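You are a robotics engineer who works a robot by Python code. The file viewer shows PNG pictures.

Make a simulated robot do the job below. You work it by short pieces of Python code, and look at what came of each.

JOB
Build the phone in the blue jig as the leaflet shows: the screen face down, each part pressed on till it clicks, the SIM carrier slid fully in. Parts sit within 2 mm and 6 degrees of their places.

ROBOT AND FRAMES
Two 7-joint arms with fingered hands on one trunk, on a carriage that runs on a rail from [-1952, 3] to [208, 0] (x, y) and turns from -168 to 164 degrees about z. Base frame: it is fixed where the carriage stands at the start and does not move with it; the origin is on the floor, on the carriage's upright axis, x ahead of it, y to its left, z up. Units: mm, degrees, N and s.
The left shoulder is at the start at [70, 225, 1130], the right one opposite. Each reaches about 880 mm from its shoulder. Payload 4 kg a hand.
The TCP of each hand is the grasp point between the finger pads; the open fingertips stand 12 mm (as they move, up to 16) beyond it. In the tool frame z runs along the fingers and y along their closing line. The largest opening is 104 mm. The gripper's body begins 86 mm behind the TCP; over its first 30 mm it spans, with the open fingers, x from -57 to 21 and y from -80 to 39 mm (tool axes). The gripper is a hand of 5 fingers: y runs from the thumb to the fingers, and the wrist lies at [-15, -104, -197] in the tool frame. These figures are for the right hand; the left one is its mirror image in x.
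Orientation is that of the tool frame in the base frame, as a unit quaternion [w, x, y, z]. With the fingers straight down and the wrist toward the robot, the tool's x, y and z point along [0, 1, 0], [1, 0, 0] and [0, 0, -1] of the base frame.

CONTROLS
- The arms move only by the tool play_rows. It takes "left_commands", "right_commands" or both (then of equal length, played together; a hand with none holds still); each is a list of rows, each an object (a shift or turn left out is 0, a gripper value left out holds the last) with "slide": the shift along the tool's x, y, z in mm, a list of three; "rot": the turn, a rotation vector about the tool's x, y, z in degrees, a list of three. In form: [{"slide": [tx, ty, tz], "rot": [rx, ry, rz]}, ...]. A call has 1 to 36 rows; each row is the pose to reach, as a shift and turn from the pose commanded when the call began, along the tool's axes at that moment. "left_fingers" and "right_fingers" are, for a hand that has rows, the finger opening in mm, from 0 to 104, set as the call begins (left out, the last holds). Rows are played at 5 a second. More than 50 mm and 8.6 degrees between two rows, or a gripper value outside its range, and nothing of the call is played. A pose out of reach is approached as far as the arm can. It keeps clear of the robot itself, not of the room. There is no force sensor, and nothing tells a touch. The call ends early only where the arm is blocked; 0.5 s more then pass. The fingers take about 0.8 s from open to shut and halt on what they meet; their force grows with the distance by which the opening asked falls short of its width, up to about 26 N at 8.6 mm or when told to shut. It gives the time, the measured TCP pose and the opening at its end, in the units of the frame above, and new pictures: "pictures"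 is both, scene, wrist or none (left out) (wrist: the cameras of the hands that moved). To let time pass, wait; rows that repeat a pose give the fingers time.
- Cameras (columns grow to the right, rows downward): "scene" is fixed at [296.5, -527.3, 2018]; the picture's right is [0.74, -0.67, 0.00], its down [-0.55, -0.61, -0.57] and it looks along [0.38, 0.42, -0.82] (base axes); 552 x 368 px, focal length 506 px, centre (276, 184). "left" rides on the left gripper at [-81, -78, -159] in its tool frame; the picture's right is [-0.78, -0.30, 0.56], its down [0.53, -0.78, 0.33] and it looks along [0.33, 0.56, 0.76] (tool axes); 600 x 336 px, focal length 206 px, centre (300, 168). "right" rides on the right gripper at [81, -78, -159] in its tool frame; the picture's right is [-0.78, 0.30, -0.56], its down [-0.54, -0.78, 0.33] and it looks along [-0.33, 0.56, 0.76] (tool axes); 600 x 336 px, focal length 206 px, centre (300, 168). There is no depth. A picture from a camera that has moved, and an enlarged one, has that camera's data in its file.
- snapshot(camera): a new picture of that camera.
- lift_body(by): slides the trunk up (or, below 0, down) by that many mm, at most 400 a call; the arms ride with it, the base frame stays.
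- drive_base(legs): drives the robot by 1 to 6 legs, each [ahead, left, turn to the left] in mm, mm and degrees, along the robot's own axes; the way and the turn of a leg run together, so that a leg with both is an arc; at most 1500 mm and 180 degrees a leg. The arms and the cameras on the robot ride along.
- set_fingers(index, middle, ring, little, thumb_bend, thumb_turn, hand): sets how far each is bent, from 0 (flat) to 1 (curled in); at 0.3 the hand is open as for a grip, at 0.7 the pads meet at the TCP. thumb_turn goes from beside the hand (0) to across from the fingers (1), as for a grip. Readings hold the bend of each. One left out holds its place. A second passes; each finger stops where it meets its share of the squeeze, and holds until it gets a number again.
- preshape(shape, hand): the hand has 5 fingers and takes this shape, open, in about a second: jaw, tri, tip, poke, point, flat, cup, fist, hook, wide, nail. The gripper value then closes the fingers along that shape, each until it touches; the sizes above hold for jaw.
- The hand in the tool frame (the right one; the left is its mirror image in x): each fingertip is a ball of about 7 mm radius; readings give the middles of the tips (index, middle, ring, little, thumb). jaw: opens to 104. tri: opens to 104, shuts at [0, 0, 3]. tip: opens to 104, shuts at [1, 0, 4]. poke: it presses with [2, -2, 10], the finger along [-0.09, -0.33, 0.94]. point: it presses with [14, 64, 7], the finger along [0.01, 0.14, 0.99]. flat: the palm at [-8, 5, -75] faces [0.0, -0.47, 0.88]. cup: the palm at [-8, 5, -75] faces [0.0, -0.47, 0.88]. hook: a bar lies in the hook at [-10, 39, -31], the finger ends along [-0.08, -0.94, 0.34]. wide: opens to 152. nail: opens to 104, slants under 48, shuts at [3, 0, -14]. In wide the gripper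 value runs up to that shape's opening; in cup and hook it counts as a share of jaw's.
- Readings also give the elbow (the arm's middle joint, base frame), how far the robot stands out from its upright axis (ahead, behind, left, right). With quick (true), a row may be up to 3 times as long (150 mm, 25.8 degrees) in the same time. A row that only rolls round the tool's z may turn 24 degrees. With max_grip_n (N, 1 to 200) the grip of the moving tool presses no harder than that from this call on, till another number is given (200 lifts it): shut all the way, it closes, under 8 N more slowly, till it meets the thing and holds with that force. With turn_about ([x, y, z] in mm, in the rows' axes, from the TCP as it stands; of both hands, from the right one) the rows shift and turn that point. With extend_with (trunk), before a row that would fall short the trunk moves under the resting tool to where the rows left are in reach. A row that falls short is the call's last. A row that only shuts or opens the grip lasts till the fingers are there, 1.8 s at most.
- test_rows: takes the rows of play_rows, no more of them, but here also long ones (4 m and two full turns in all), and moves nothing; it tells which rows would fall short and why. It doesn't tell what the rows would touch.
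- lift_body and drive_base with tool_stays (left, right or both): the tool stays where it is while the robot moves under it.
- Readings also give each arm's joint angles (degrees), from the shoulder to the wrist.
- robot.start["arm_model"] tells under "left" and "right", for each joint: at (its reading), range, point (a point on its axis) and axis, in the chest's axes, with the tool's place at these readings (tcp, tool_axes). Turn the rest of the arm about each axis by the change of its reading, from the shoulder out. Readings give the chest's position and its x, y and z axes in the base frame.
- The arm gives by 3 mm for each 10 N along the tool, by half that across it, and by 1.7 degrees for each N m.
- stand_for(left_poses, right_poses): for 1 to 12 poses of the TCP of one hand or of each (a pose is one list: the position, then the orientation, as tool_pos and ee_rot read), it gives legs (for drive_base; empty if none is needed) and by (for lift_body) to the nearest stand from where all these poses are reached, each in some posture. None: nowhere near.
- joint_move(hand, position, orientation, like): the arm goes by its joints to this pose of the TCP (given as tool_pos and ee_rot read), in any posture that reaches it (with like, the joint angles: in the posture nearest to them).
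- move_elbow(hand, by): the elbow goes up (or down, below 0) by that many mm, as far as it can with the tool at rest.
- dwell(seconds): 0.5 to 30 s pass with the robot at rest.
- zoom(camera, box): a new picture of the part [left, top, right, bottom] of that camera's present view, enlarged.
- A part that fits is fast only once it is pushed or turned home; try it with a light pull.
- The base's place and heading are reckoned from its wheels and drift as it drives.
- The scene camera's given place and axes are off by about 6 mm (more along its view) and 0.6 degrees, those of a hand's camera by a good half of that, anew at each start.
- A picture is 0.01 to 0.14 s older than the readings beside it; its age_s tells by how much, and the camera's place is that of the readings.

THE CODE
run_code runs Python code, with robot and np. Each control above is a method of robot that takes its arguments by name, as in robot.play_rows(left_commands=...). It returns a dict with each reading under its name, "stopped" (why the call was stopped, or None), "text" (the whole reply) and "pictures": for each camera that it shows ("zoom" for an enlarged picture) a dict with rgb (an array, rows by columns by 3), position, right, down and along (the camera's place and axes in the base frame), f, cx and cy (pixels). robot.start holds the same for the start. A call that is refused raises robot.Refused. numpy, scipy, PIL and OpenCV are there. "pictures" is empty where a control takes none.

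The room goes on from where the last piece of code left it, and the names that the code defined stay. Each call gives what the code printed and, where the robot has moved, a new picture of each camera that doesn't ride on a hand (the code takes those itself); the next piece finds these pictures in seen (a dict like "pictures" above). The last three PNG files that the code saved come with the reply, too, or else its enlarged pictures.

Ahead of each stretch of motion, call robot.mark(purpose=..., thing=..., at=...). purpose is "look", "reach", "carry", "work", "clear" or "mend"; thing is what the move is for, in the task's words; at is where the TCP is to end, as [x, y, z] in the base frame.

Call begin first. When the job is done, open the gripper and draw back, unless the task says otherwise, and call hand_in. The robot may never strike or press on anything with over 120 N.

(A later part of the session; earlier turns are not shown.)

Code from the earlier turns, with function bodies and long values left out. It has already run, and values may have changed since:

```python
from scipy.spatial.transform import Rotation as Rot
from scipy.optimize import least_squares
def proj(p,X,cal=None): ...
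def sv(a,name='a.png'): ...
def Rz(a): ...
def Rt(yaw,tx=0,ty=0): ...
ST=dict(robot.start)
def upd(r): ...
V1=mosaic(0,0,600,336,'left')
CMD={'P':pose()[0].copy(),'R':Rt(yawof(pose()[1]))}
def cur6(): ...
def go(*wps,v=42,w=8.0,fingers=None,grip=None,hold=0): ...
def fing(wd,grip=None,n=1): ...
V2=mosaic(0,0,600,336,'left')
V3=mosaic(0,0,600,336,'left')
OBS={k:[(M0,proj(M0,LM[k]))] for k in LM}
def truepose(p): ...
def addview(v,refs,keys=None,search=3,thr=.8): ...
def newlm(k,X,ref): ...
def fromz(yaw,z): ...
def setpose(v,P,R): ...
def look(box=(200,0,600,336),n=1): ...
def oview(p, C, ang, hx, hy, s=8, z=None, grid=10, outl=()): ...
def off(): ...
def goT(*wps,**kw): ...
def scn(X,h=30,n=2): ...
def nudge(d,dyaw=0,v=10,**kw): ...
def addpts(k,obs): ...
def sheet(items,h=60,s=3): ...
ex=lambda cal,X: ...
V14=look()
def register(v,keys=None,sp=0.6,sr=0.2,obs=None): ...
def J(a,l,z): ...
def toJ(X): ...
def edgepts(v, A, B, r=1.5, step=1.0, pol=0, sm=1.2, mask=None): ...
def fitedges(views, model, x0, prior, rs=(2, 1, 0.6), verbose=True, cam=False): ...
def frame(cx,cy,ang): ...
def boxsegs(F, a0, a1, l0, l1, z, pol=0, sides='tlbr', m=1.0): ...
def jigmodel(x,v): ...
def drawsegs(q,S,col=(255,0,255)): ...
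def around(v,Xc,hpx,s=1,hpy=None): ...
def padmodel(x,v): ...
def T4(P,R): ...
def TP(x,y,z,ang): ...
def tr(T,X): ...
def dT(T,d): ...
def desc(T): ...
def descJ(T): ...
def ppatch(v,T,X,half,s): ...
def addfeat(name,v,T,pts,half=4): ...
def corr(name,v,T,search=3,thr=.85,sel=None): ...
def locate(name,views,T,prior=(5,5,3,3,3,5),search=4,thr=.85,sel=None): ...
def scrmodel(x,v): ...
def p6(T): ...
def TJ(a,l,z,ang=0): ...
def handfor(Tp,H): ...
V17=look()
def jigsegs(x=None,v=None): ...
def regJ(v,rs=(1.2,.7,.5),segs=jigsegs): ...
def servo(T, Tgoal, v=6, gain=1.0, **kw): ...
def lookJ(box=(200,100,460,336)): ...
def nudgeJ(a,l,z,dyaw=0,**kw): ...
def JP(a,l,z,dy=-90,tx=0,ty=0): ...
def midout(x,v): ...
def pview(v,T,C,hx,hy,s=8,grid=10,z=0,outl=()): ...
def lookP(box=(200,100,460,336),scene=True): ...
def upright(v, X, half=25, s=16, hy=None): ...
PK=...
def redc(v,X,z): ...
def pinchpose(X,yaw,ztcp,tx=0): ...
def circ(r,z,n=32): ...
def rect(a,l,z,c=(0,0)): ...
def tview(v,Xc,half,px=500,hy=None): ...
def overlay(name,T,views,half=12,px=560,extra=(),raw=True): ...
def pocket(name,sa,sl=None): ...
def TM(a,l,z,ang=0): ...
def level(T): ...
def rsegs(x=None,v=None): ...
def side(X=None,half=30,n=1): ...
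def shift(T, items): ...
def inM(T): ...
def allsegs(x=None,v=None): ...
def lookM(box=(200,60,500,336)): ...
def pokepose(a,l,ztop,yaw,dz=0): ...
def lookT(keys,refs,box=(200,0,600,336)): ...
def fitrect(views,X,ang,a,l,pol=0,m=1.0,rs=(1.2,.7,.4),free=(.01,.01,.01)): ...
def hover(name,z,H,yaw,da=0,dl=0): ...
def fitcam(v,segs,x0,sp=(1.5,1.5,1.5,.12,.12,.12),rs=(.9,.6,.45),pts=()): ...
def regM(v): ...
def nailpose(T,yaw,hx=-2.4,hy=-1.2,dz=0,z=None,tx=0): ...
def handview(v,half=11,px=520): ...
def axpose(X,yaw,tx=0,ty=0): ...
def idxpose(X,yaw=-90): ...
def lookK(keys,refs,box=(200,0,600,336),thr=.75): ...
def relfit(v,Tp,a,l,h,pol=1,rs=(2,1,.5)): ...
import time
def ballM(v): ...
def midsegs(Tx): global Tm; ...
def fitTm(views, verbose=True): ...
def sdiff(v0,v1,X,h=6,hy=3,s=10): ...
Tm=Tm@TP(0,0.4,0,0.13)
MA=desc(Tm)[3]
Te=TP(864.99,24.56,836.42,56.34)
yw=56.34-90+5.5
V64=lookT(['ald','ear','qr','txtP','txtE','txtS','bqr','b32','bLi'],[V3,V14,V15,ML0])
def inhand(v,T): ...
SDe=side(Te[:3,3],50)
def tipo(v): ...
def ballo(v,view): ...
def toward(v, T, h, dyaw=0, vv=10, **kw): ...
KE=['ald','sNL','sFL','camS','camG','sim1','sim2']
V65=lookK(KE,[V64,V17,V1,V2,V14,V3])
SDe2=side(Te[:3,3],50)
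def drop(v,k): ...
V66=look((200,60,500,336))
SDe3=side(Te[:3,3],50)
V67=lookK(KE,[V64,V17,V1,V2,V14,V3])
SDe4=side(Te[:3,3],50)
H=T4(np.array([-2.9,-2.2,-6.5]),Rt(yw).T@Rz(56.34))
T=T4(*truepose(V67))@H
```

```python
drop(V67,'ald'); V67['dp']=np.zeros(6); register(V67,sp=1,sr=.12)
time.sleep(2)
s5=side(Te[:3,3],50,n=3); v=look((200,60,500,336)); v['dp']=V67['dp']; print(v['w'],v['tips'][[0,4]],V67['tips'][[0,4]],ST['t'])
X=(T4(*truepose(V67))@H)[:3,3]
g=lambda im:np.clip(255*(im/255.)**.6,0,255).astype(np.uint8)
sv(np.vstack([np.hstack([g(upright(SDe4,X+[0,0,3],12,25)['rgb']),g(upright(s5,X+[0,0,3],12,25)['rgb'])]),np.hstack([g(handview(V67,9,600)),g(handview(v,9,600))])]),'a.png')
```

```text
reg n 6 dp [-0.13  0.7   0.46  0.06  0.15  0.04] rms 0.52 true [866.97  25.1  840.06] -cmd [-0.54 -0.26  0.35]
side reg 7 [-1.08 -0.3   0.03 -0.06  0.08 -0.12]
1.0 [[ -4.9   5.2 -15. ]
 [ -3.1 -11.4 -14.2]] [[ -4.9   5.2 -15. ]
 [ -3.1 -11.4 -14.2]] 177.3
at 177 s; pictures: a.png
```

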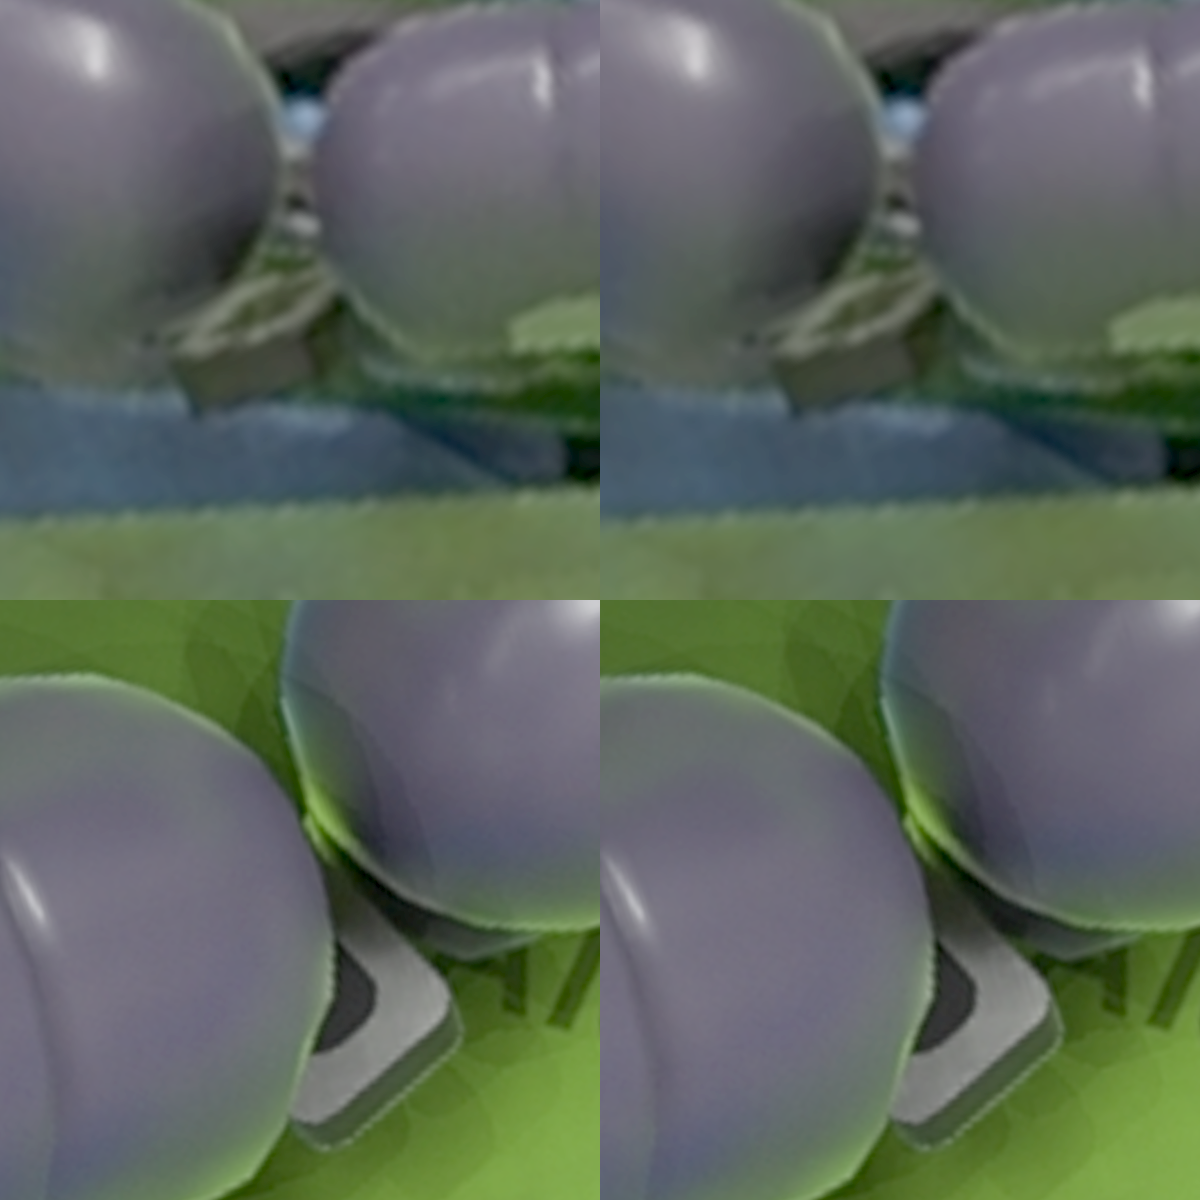

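```python
Rx=lambda a:Rot.from_euler('x',a,degrees=True).as_matrix(); Ry=lambda a:Rot.from_euler('y',a,degrees=True).as_matrix()
def fitpts(T0,obs,sp=(2,2,2,15,15,15)):
    # obs: (virtual view, part point, pixel)
    f=lambda d:np.r_[np.concatenate([(proj(q,tr(dT(T0,d),X))-uv)/(q['f']/np.linalg.norm(T0[:3,3]-q['position']))/s for q,X,uv,s in obs]),d/np.array(sp)]
    s=least_squares(f,np.zeros(6)); print('res',s.fun[:-6].round(1)); return dT(T0,s.x)
T0=T4(*truepose(V67))@H; T0=T0@T4(np.zeros(3),Rx(-22))
P,R=truepose(V67); qa=upright(V67,P+R@np.array([-2.5,-2,-9]),9,600/18); qb=upright(SDe4,X+[0,0,3],12,25)
obs=[(qb,[-6,2.8,0],(197,415),.4),(qb,[-6,2.8,2.55],(172,360),.4),(qb,[-6,-2.8,0],(328,368),.5),(qb,[-6,-2.8,2.55],(305,318),.6),
     (qa,[5.8,-2.8,2.55],(449,408),.15),(qa,[5.8,2.8,2.55],(310,523),.15),(qa,[5.8,-2.8,0],(463,436),.15),(qa,[5.8,2.8,0],(328,552),.15)]
T=fitpts(T0,obs); print(desc(T)); H=inhand(V67,T); print(H[:3,3])
sv(g(overlay('ear',T,[V67,SDe4],11,600)),'a.png')
```

```text
res [-2.3  0.  -0.2 -0.8 -1.   2.7  0.4  1.4 -2.8 -4.1  0.2 -2.4  0.2  1.8  2.7  3.2]
[859.47  14.85 845.53  64.27  23.39  -6.94]
[-12.57  -1.79  -5.5 ]
at 177 s; pictures: a.png
```

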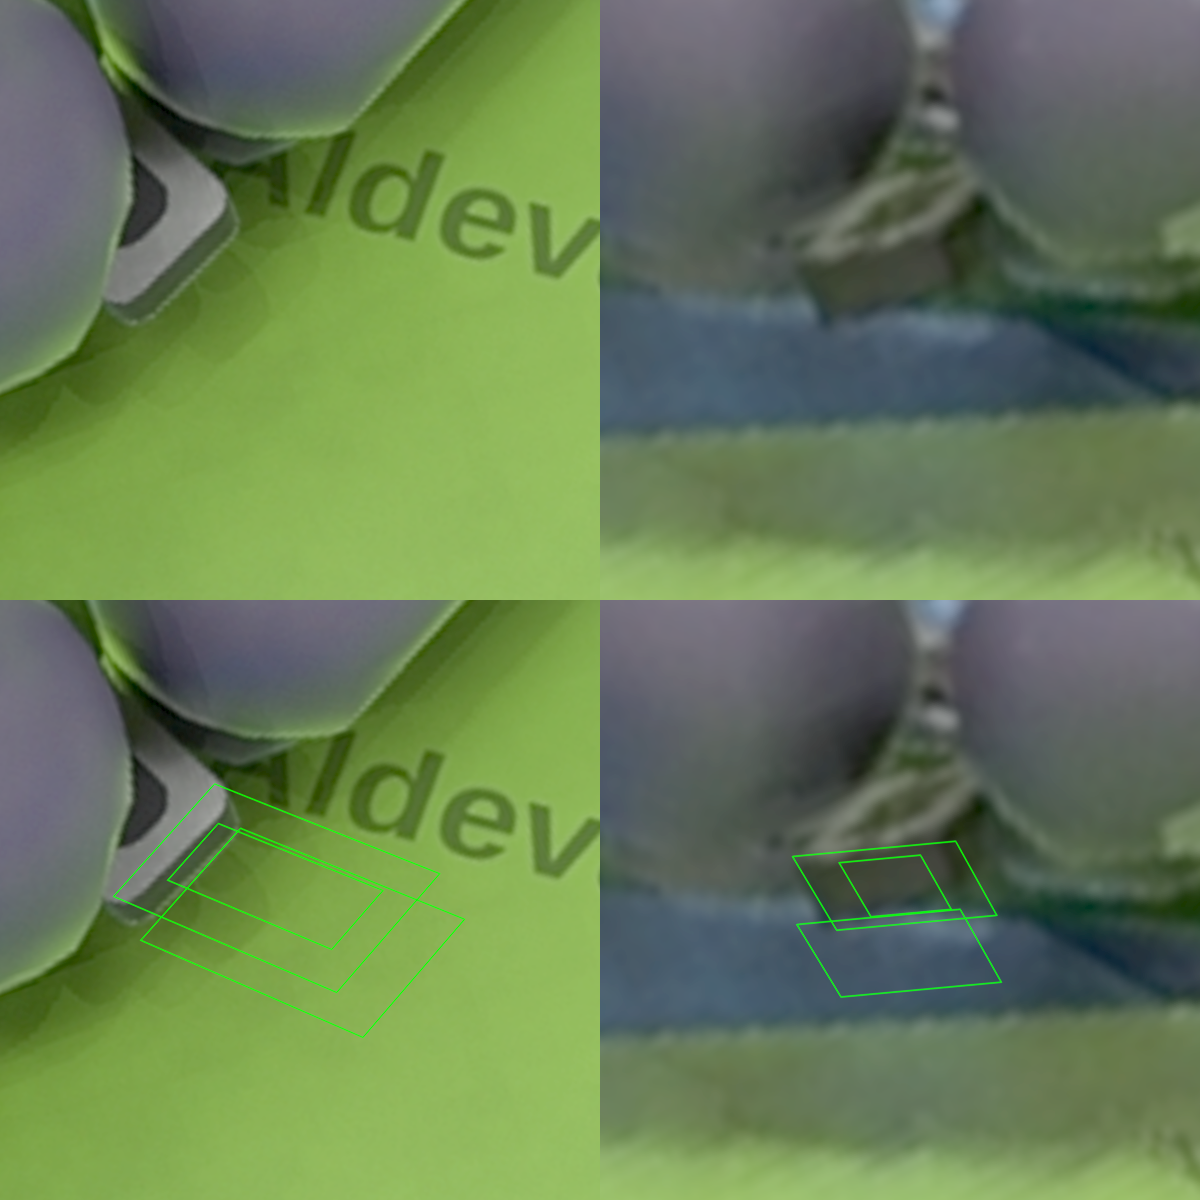

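```python
obs=[(qb,[-6,2.8,0],(197,415),.4),(qb,[-6,2.8,2.55],(172,360),.4),(qb,[-6,-2.8,0],(328,368),.5),(qb,[-6,-2.8,2.55],(305,318),.6),
     (qa,[-5.8,-2.8,2.55],(449,408),.15),(qa,[-5.8,2.8,2.55],(310,523),.15),(qa,[-5.8,-2.8,0],(463,436),.15),(qa,[-5.8,2.8,0],(328,552),.15)]
T=fitpts(T0,obs,sp=(1,1,1,10,5,5)); print(desc(T)); H=inhand(V67,T); print(H[:3,3])
sv(g(overlay('ear',T,[V67,SDe4],11,600)),'a.png')
```

```text
res [-1.3  0.8 -0.9  0.3 -1.3  1.4 -0.9  0.5  0.6 -1.1 -0.6  0.4  1.2 -0.9 -0.4  0. ]
[863.39  24.19 846.66  57.06  -3.64 -18.92]
[-2.48 -2.75 -6.6 ]
at 177 s; pictures: a.png
```

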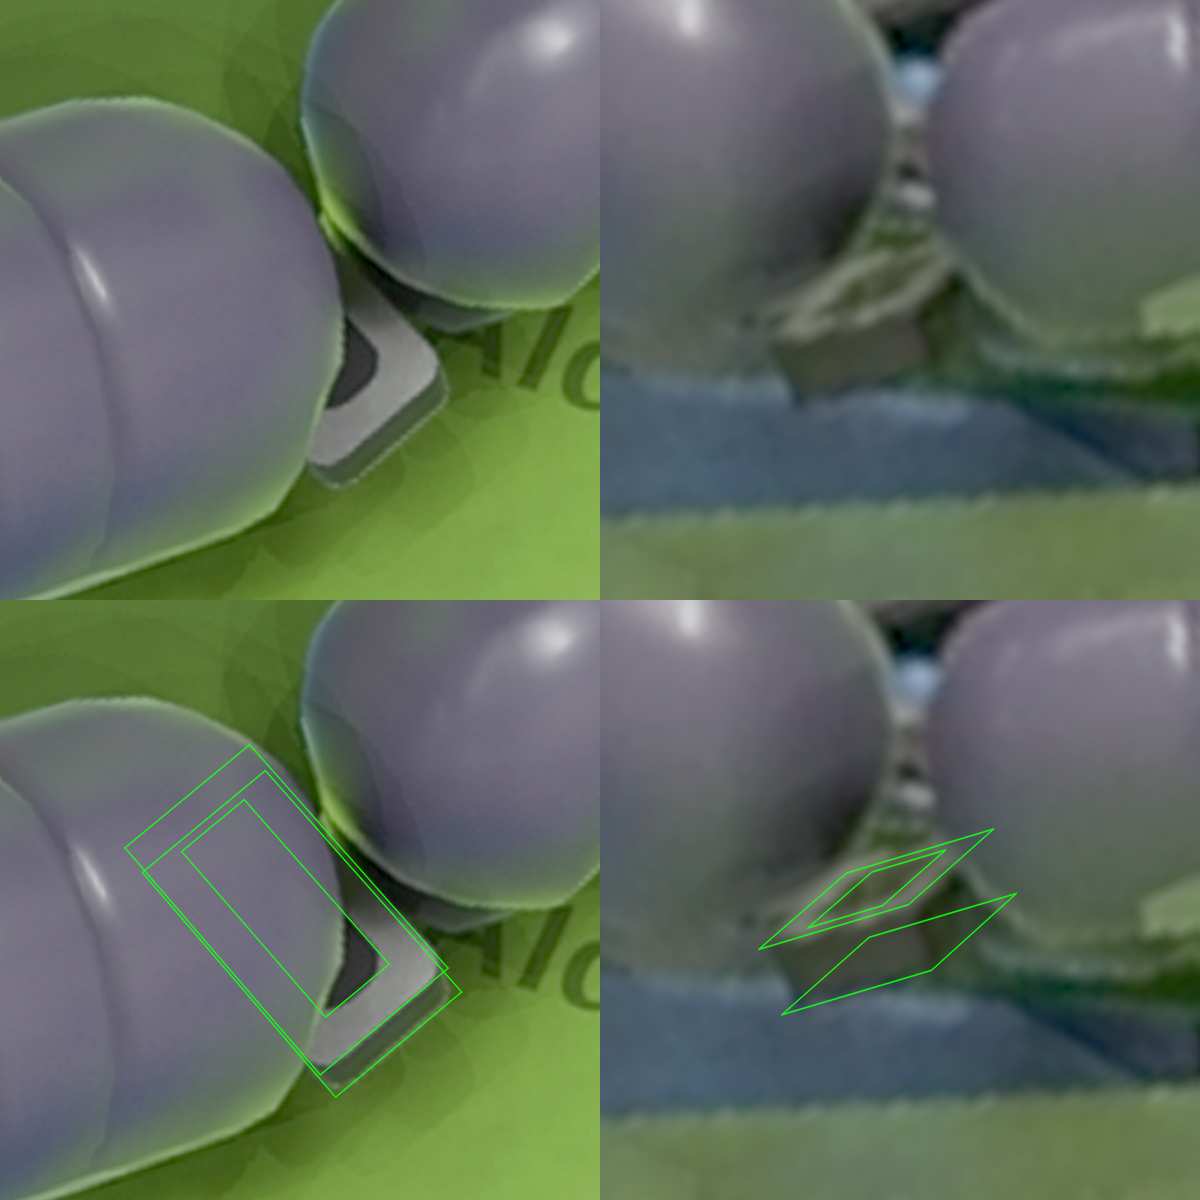

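```python
yw=-28.16+(MA+90-57.06)
hv=hover('ear',9.5,H,yw); print(hv)
OFF=np.array([0,0.5,1.0])
robot.mark(purpose='carry',thing='earpiece',at=hv[:3])
goT([872,10,858,-25],[930,-140,868,2],[hv[0]-3,hv[1]+8,864,yw],hv,v=30,w=6)
V68=lookM(); T=T4(*truepose(V68))@H; print(inM(T))
sd=side(T[:3,3],14)
sv(g(overlay('ear',T,[V68,sd],12,600,extra=pocket('ear',6.7,12.7))),'a.png')
```

```text
[np.float64(962.3352334893082), np.float64(-206.71381105303212), np.float64(852.1246477388925), np.float64(13.153602808856174)]
t 179.9 at [ 963.1 -206.1  851.2] err [0.76 1.11 0.08] rot err [ 0.05  0.25 -0.08] w 0.2
regM pts 5 inl 61 dp [-0.57 -0.69 -1.87  0.08  0.14 -0.12] true [ 962.53 -206.79  849.33] -cmd [ 0.19  0.42 -1.8 ]
[ 75.27   5.64   6.71  89.85  -3.74 -18.88]
side reg 7 [-0.86 -0.16 -0.16 -0.06  0.07 -0.14]
at 180 s; pictures: scene, a.png
```

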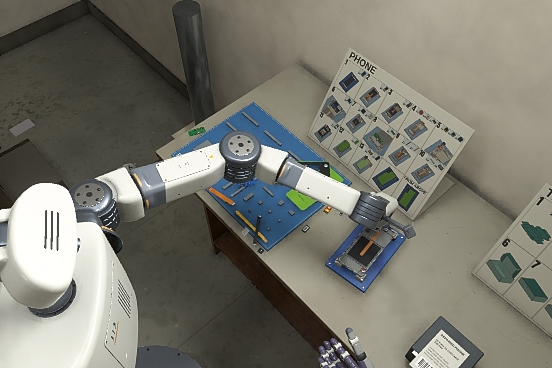

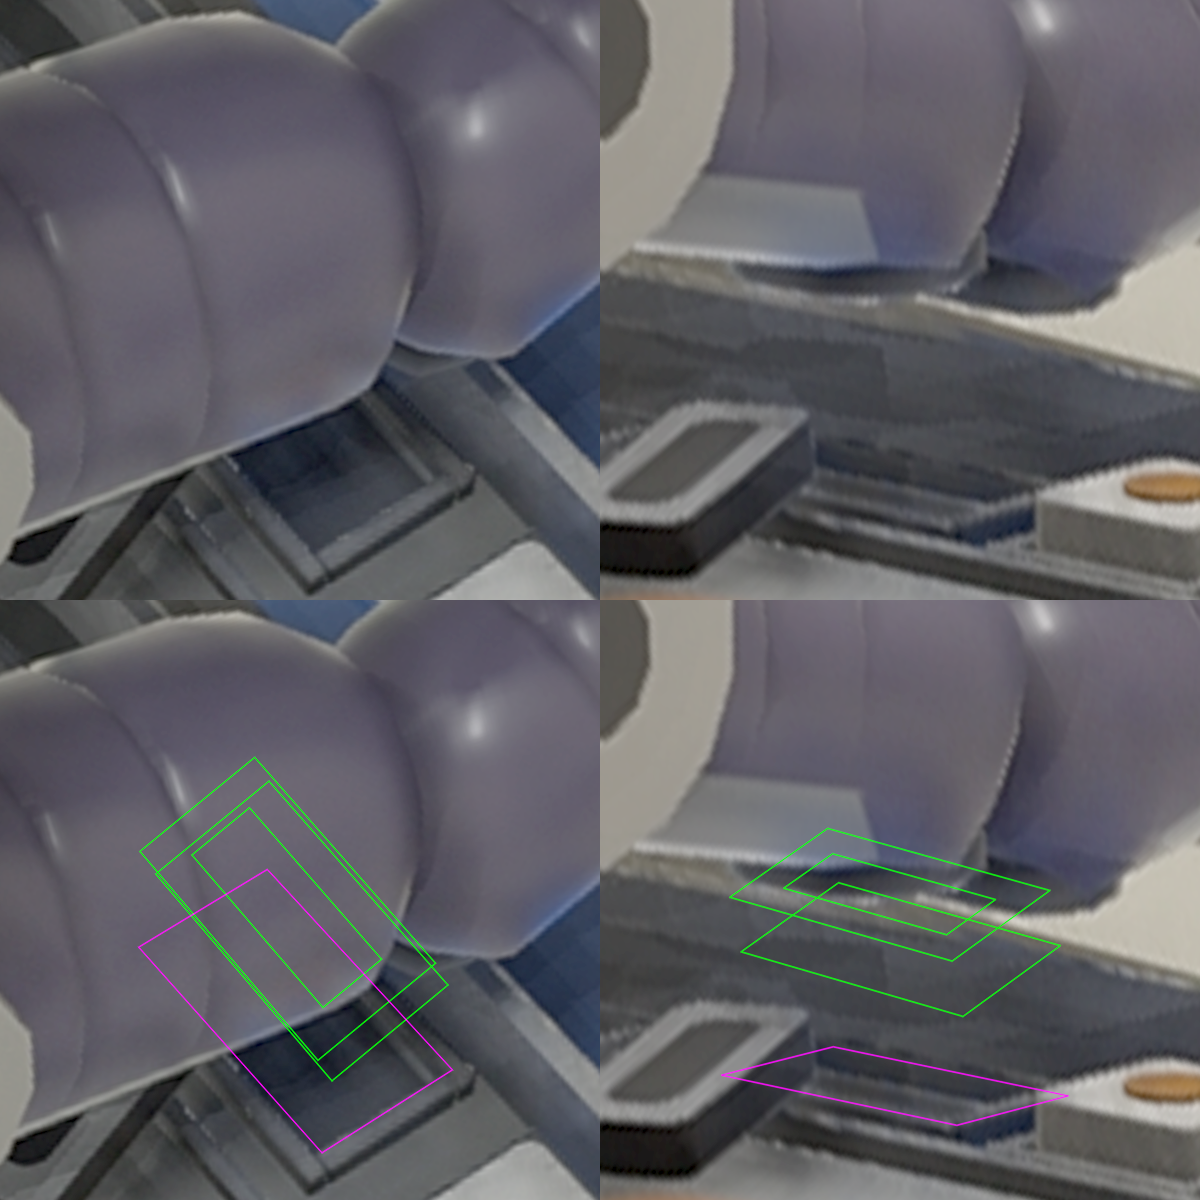

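```python
X=TM(66,6,2)[:3,3]; sd=side(X,30,n=2)
sv(np.vstack([g(upright(sd,X,28,25,12)['rgb']),g(upright(V68,X,28,25,16)['rgb'])]),'a.png')
```

```text
side reg 7 [-0.85 -0.18 -0.18 -0.06  0.07 -0.13]
at 180 s; pictures: a.png
```

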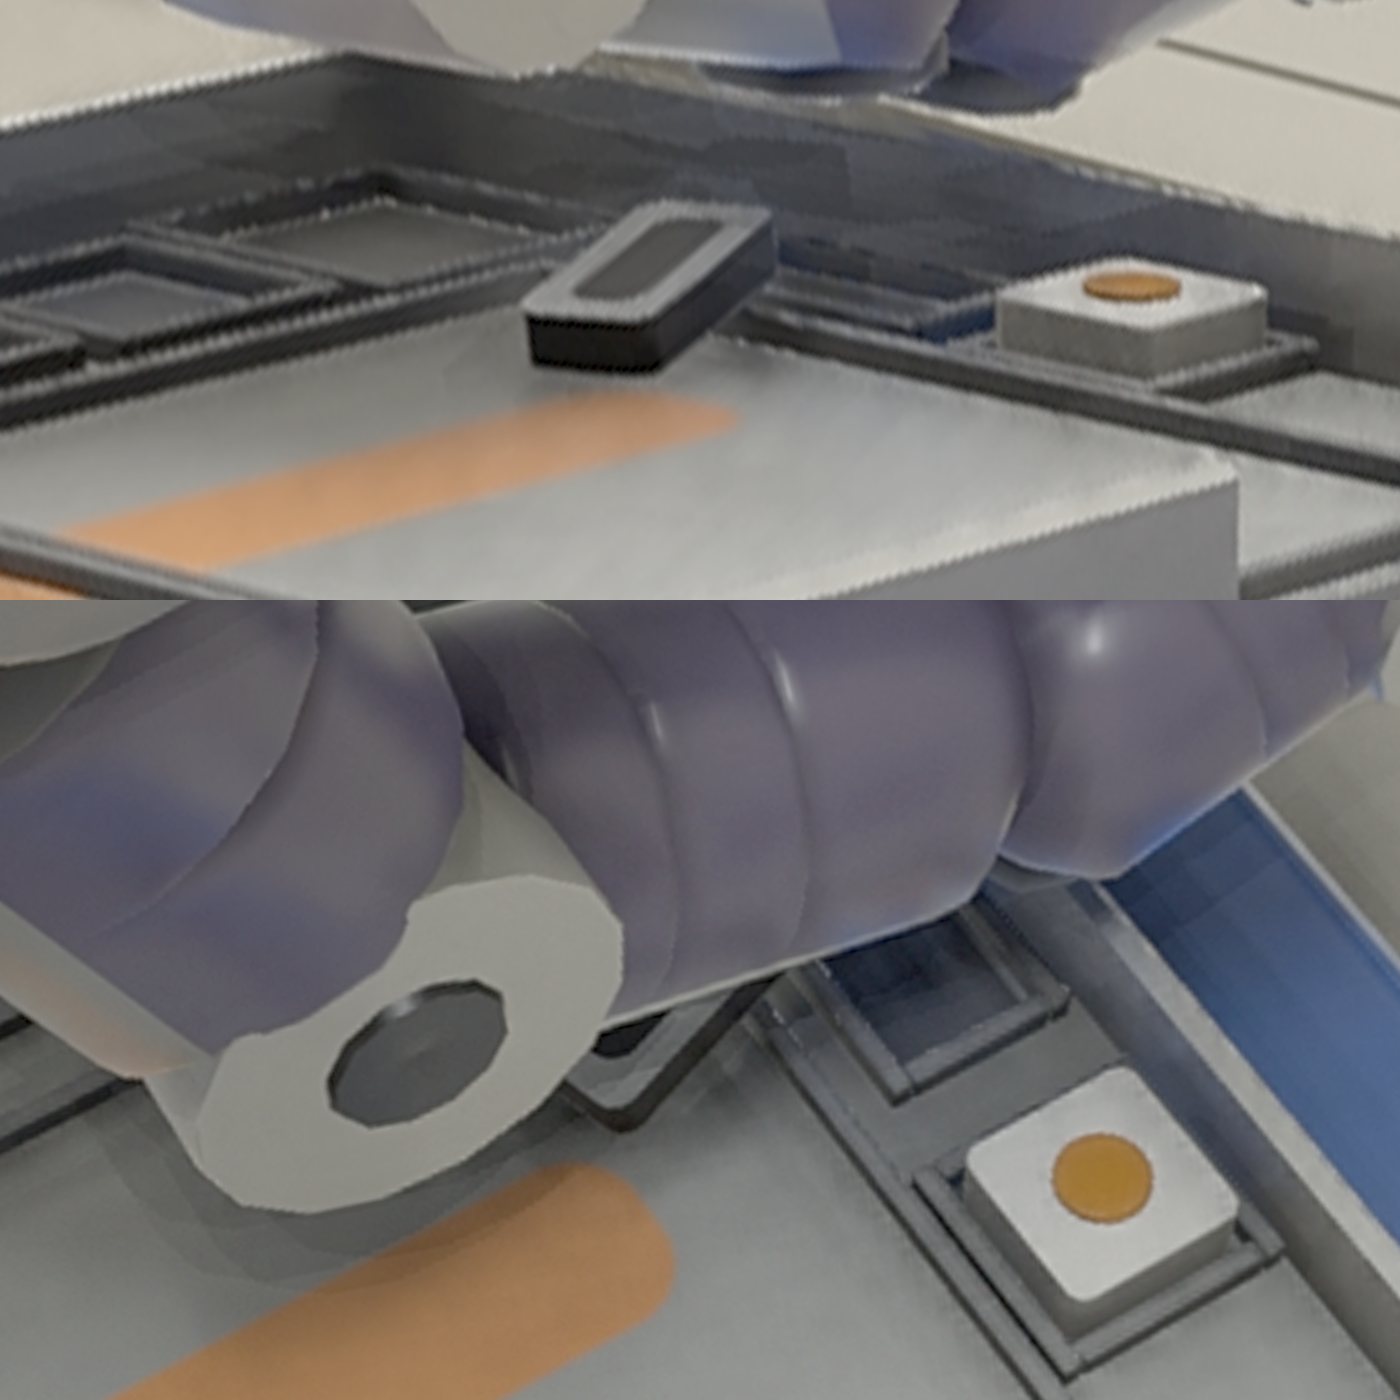

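```python
qb=upright(sd,X,28,25,12); qa=upright(V68,X,28,25,16)
T0=TM(65,9,0.9,15)@T4(np.zeros(3),Ry(-8))
obs=[(qb,[-5.8,2.8,0],(533,363),.3),(qb,[-5.8,-2.8,0],(660,372),.3),(qb,[-5.8,2.8,2.55],(528,310),.3),(qb,[-5.8,-2.8,2.55],(655,322),.3),(qb,[5.8,-2.8,2.55],(773,209),.3),(qb,[5.8,2.8,2.55],(650,202),.3),(qb,[5.8,-2.8,0],(778,266),.4),
     (qa,[-5.8,-2.8,2.55],(612,508),.2),(qa,[-5.8,-2.8,0],(625,533),.2)]
T=fitpts(T0,obs,sp=(3,3,1,10,10,15)); print(inM(T)); Te=T
sv(g(overlay('ear',T,[V68,sd],14,600,extra=pocket('ear',6.7,12.7))),'a.png')
print(ballM(V68))
```

```text
res [-0.   0.5 -0.   0.6 -0.3 -0.3 -0.2 -0.6  0.1 -0.  -0.2 -0.3  0.2  0.1  0.5 -0.2 -0.2  0.3]
[65.24  7.59  1.16 17.87 -9.8  -1.98]
[81.82  4.81 12.38]
at 180 s; pictures: a.png
```

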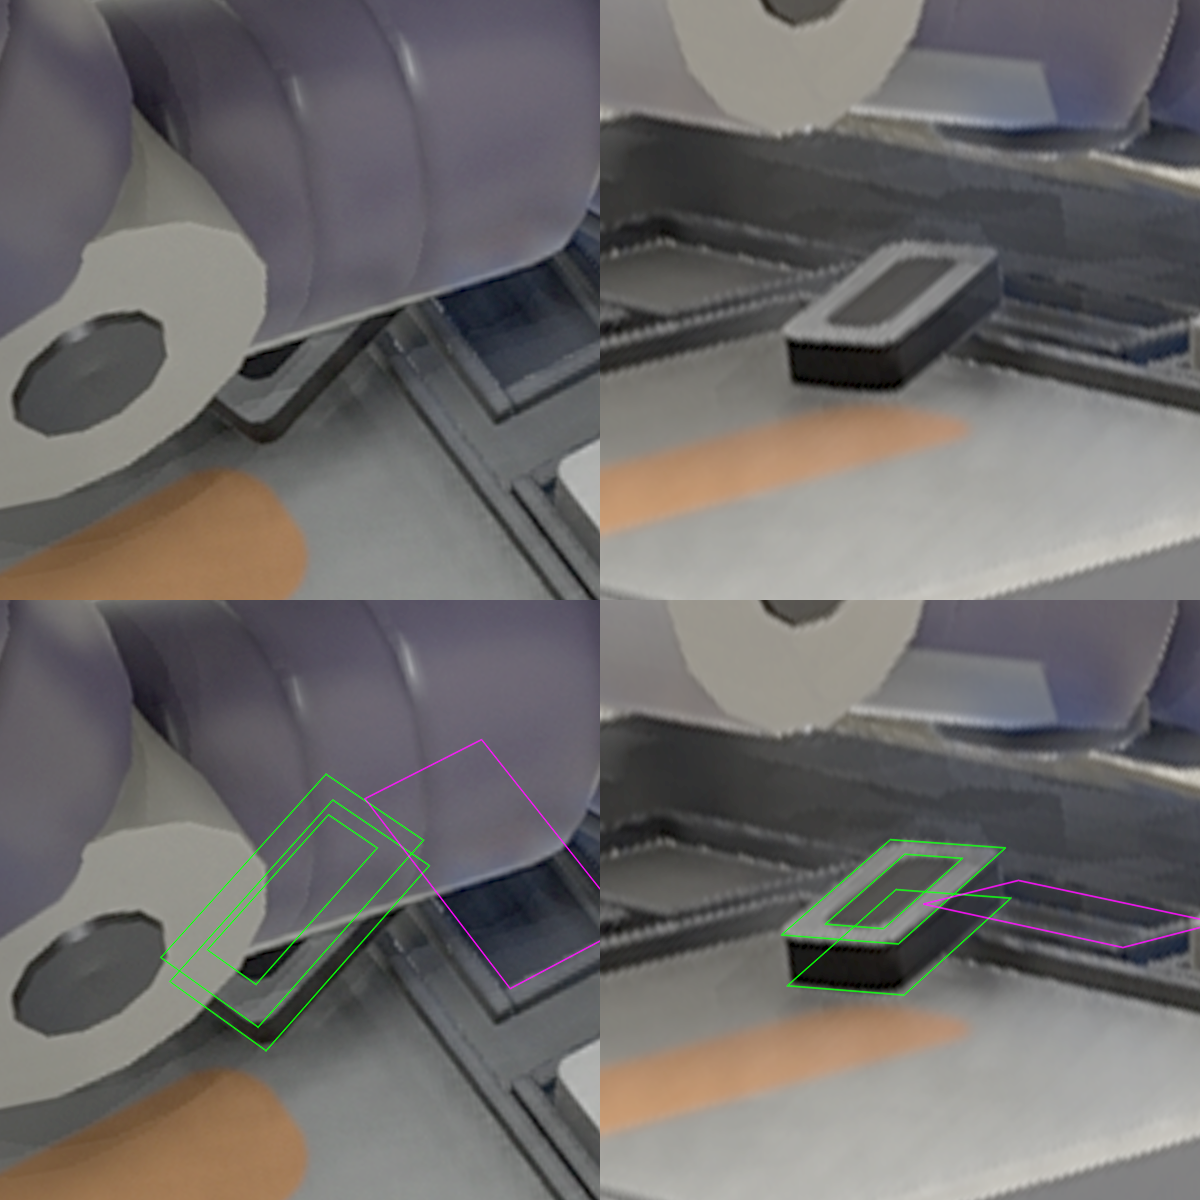

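```python
yw=MA+17.9+5.5
def pk(X,yaw,tx=0,off=(-2.0,0.3,2.8)): return list(np.array(X)-Rt(yaw,tx)@np.array(off))+[yaw,tx]
pp=pk(TM(63.6,7.1,3.6+7+3.5)[:3,3],yw,-12); print(pp)
robot.mark(purpose='mend',thing='earpiece',at=pp[:3])
go([pp[0],pp[1],884,yw,-12],v=35)
upd(robot.preshape(shape='poke',hand='left'))
OFF=np.array([0.3,0.5,0.0]); goT(pp,v=25)
V69=lookM(); print(ballM(V69),V69['tips'])
sd=side(X,30)
sv(g(overlay('ear',Te,[V69,sd],16,650,extra=ballo(V69,sd)[:1],raw=False)),'a.png')
```

```text
[np.float64(946.9108463873113), np.float64(-208.83948263767547), np.float64(866.0199087454806), np.float64(31.773602808856175), -12]
t 181.5 at [ 948.2 -208.   884.4] err [1.29 0.84 0.4 ] rot err [-0.08  0.16 -0.  ] w 0.2
t 183.8 at [ 945.7 -208.2  863.9] err [-0.91  1.14 -2.12] rot err [-0.08  0.16 -0.  ] w 0.2
regM pts 4 inl 52 dp [ 1.81  1.01 -1.58  0.11  0.1  -0.14] true [ 947.51 -207.19  862.32] -cmd [ 0.9   2.15 -3.7 ]
[64.45  8.66  9.78] [[ -2.    0.2   3.4]
 [  9.4  -3.5 -46.8]
 [ 24.6  -6.8 -55. ]
 [ 36.8  -8.7 -62.2]
 [ -7.4  -2.3 -40.4]]
at 184 s; pictures: scene, a.png
```

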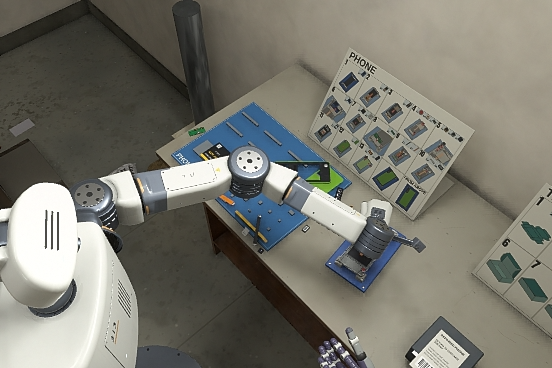

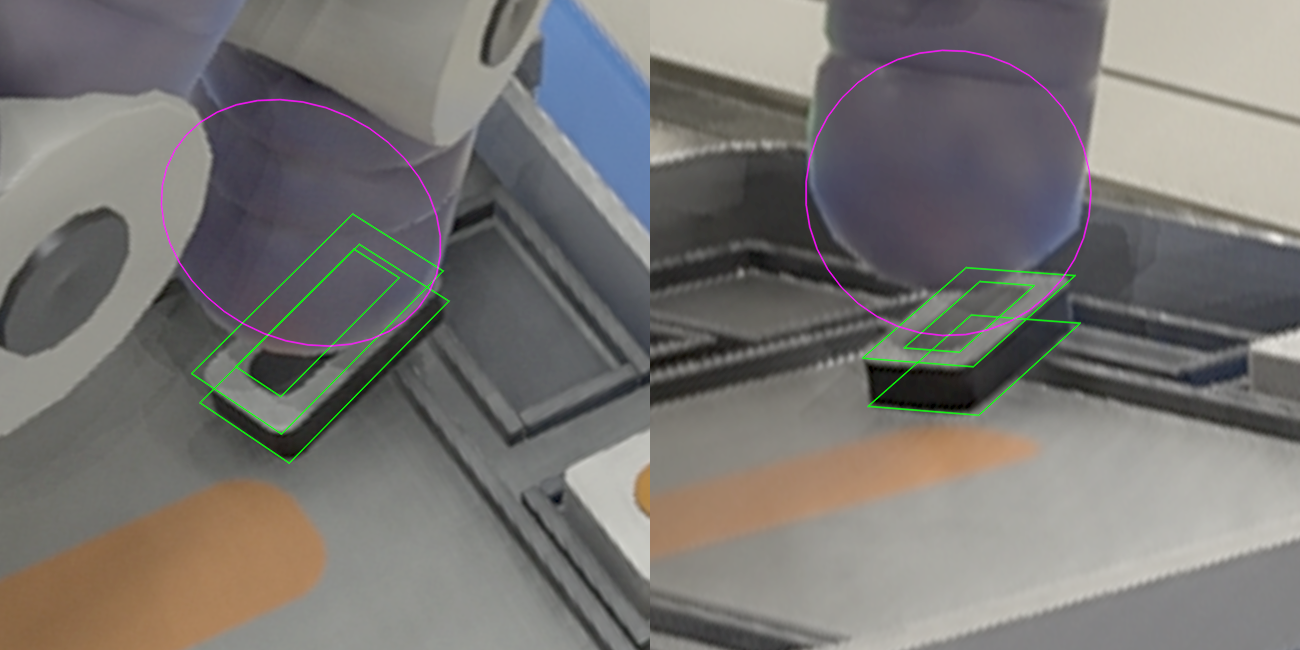

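```python
c=cur6(); RJ=Rz(MA)
w_=lambda a,l,z:list(c+np.r_[RJ@np.array([a,l,z],float),0,0,0])
go(w_(0.3,0,-3.9),w_(-5,-1.3,-5.0),w_(-21.5,-5.6,-5.0),v=11)
V70=lookM(); print(ballM(V70),V70['tips'][0])
T=TM(43.7,2,0,17.9); sd=side(X,30)
sv(g(overlay('ear',T,[V70,sd],20,650,extra=ballo(V70,sd)[:1],raw=False)),'a.png')
```

```text
t 185.0 at [ 926.2 -217.7  862.1] err [0.04 0.31 1.08] rot err [-0.08  0.16 -0.  ] w 0.2
regM pts 6 inl 67 dp [ 1.31  0.44 -1.44  0.03  0.23  0.02] true [ 927.51 -217.26  860.66] -cmd [ 1.35  0.75 -0.36]
[42.83  1.45  8.5 ] [-2.  -0.1  2.9]
at 185 s; pictures: scene, a.png
```

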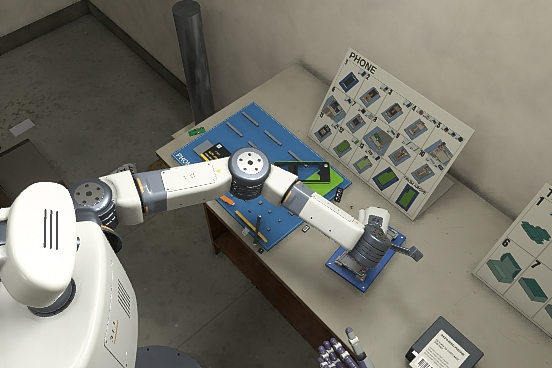

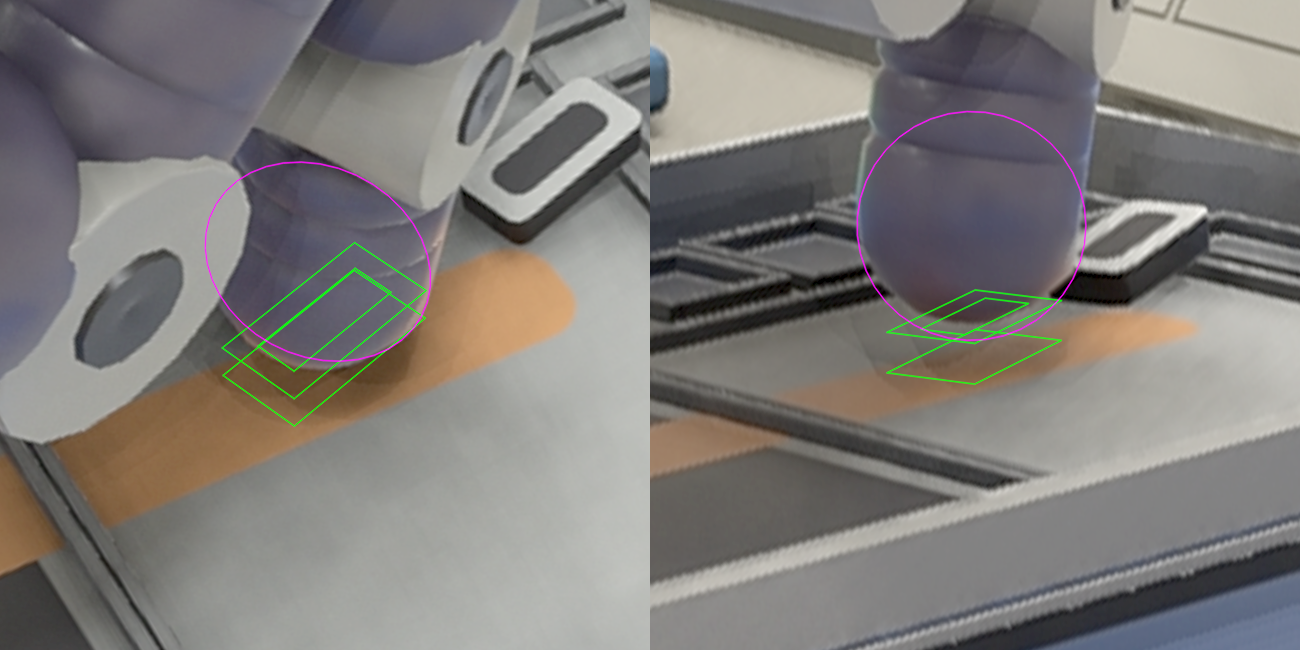

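```python
qb=upright(sd,T[:3,3]+[0,0,2],20,650/40); qa=upright(V70,T[:3,3]+[0,0,2],20,650/40)
obs=[(qb,[-5.8,-2.8,0],(1128-650,303),.3),(qb,[-5.8,-2.8,2.55],(1125-650,262),.4),(qb,[5.8,-2.8,2.55],(1207-650,208),.3),(qb,[5.8,2.8,2.55],(1130-650,202),.3),
     (qa,[-5.8,-2.8,2.55],(515,222),.2),(qa,[-5.8,-2.8,0],(521,243),.2),(qa,[5.8,-2.8,2.55],(641,118),.2),(qa,[5.8,2.8,2.55],(588,77),.2)]
Te=fitpts(Te,obs,sp=(3,3,1,5,5,10)); e=inM(Te); print(e)
b=np.array([42.3,0.9]); d=e[:2]+[-0.6,-0.2]-b
c=cur6(); w_=lambda a,l,z:list(np.r_[c[:2]+(RJ@np.array([a,l,0.]))[:2],z,c[3:]])
go(w_(d[0]*.3,d[1]*.3,867),w_(d[0],d[1],867.5),w_(d[0],d[1],859.3),v=18)
V71=lookM(); print(ballM(V71),V71['tips'][0]); sd=side(X,30)
sv(g(overlay('ear',Te,[V71,sd],16,650,extra=ballo(V71,sd)[:1],raw=False)),'a.png')
```

```text
res [-0.   0.2 -0.3  0.6  1.3  0.1  1.8  0.2  0.3 -0.9 -0.6  0.9  0.8 -0.5 -2.2 -0.4]
[63.44  6.99  1.04 13.26 -6.98 -3.62]
t 185.9 at [ 945.7 -209.7  863. ] err [ 0.08 -0.51  3.7 ] rot err [-0.14  0.06 -0.02] w 0.2
regM pts 4 inl 50 dp [ 0.31  2.18 -1.68  0.02  0.05 -0.19] true [ 946.01 -207.52  861.32] -cmd [0.39 1.67 2.02]
[62.56  8.39  9.22] [-2.  -0.1  2.9]
side reg 7 [-1.26 -0.15  0.85 -0.12  0.07 -0.08]
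at 186 s; pictures: scene, a.png
```

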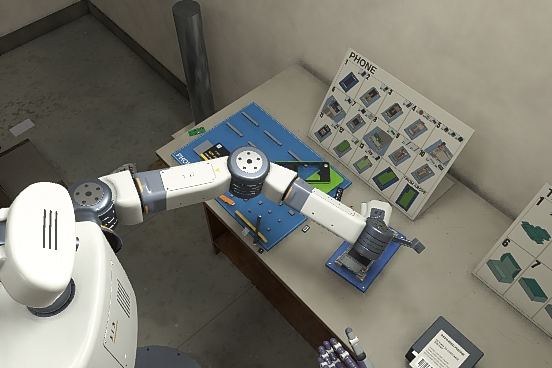

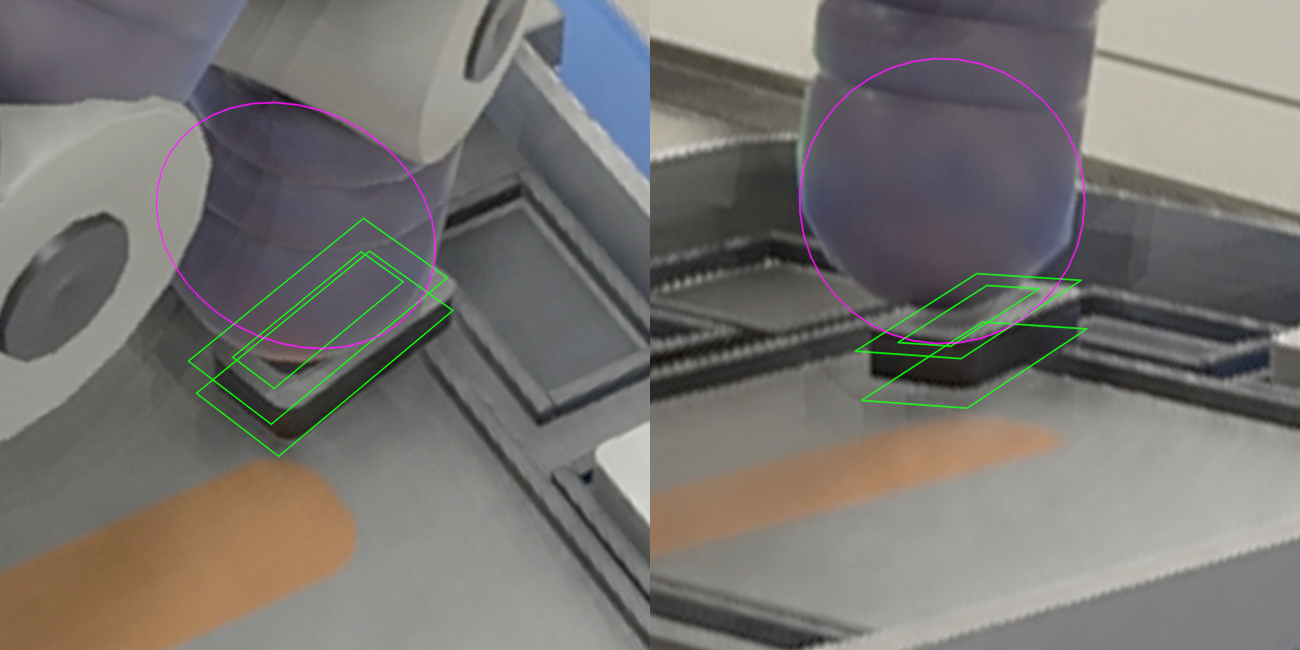

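```python
c=cur6(); w_=lambda a,l,z:list(c+np.r_[RJ@np.array([a,l,z],float),0,0,0])
go(w_(-5,-1.3,-1.2),w_(-20.5,-5.3,-1.2),v=11)
V72=lookM(); print(ballM(V72),V72['tips'][0])
T=TM(43.7,2,0,15); sd=side(X,30)
sv(g(overlay('ear',T,[V72,sd],20,650,extra=ballo(V72,sd)[:1],raw=False)),'a.png')
```

```text
t 187.0 at [ 926.8 -216.9  859.4] err [0.69 0.52 1.3 ] rot err [-0.03  0.26  0.01] w 0.2
regM pts 6 inl 62 dp [ 0.87  0.85 -1.03 -0.    0.19 -0.04] true [ 927.67 -216.05  858.37] -cmd [1.56 1.38 0.27]
[41.58  1.4   6.22] [-2.5 -2.   2.5]
side reg 7 [-0.62 -0.24  0.41 -0.12  0.13 -0.06]
at 187 s; pictures: scene, a.png
```

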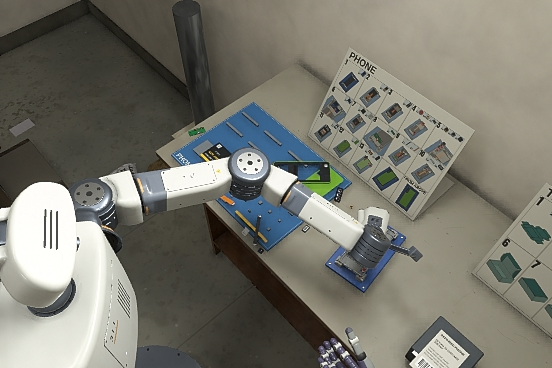

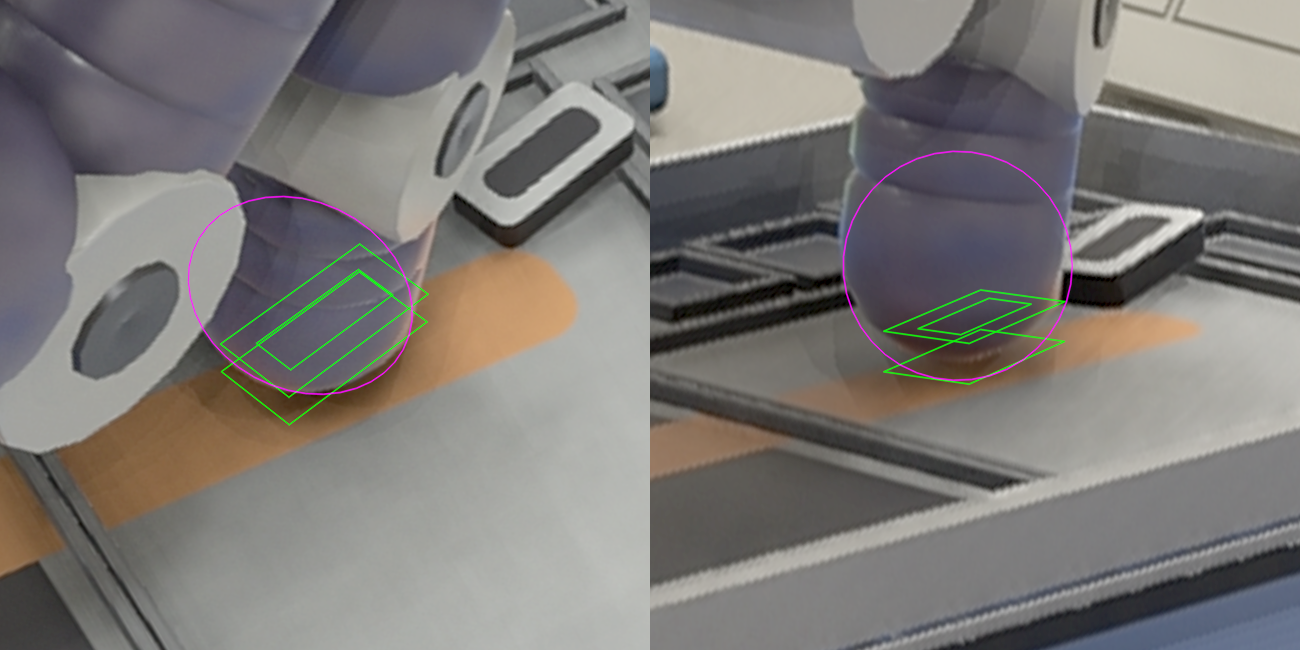

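```python
qb=upright(sd,T[:3,3]+[0,0,2],20,650/40); qa=upright(V72,T[:3,3]+[0,0,2],20,650/40)
Xe=TM(63.5,7,2)[:3,3]; qa=upright(V72,Xe,10,30); qb=upright(sd,Xe,10,30)
sv(g(np.hstack([qa['rgb'],qb['rgb']])),'a.png')
```

```text
at 187 s; pictures: a.png
```

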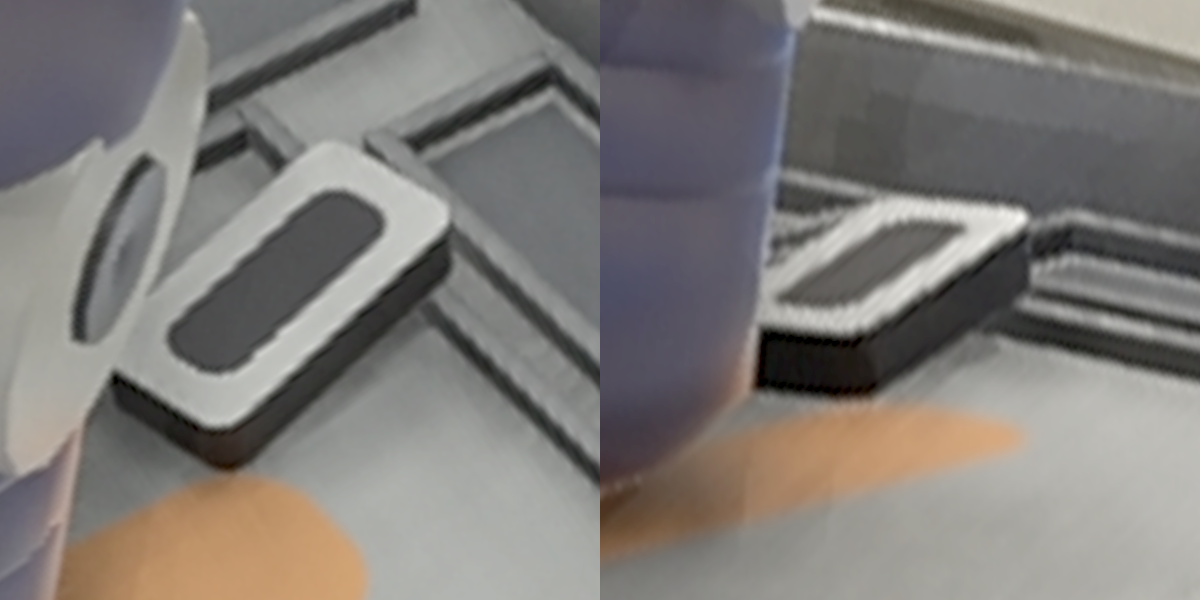

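```python
obs=[(qa,[-6,-3,2.55],(220,437),.15),(qa,[6,-3,2.55],(462,218),.15),(qa,[6,3,2.55],(325,133),.15),(qa,[-6,3,2.55],(102,355),.3),(qa,[-6,-3,0],(228,475),.2),
     (qb,[6,-3,2.55],(435,213),.3),(qb,[6,3,2.55],(283,197),.3),(qb,[-6,-3,2.55],(265,338),.3),(qb,[-6,-3,0],(270,397),.3)]
Te=fitpts(Te,obs,sp=(3,3,1,5,5,10)); e=inM(Te); print(e)
far=tr(np.linalg.inv(Tm)@Te,[4.8,0,2.55]); print(far)
# the true ball is about 0.7 mm toward the left camera of the registered one
b=np.array([41.3,0.8]); d=far[:2]-b
c=cur6(); Xb0=CMD['P']+CMD['R']@np.array([-2.,0.,2.9])
def wb(a,l,z,tx): return list(Xb0+RJ@np.array([a,l,z],float)-Rt(c[3],tx)@np.array([-2.,0.,2.9]))+[c[3],tx]
go(wb(3,1,6,-11),wb(d[0]*.6,d[1]*.6,10,-6),wb(d[0],d[1],10,-2),wb(d[0],d[1],8.3,-2),v=22)
V73=lookM(); print(ballM(V73),V73['tips'][0]); sd=side(X,30)
sv(g(overlay('ear',Te,[V73,sd],16,650,extra=ballo(V73,sd)[:1],raw=False)),'a.png')
```

```text
res [ 0.3 -0.4 -0.4 -1.   0.   0.1 -1.8 -0.6  0.1  1.6  1.1  0.5  0.8  0.2  0.1 -0.8  0.1  0.8]
[62.8   7.09  0.85 13.1  -6.51 -0.64]
[67.15  8.13  3.93]
t 188.2 at [ 949.  -206.7  866.9] err [-2.04 -0.56  0.44] rot err [-0.11 -0.14  0.07] w 0.2
regM pts 4 inl 48 dp [ 0.81  0.61 -1.96  0.12  0.15 -0.27] true [ 949.81 -206.09  864.94] -cmd [-1.23  0.05 -1.52]
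[66.42  8.22 12.9 ] [-2.9 -0.1  2.8]
side reg 7 [-0.91 -0.17 -0.17 -0.07  0.09 -0.14]
at 188 s; pictures: scene, a.png
```

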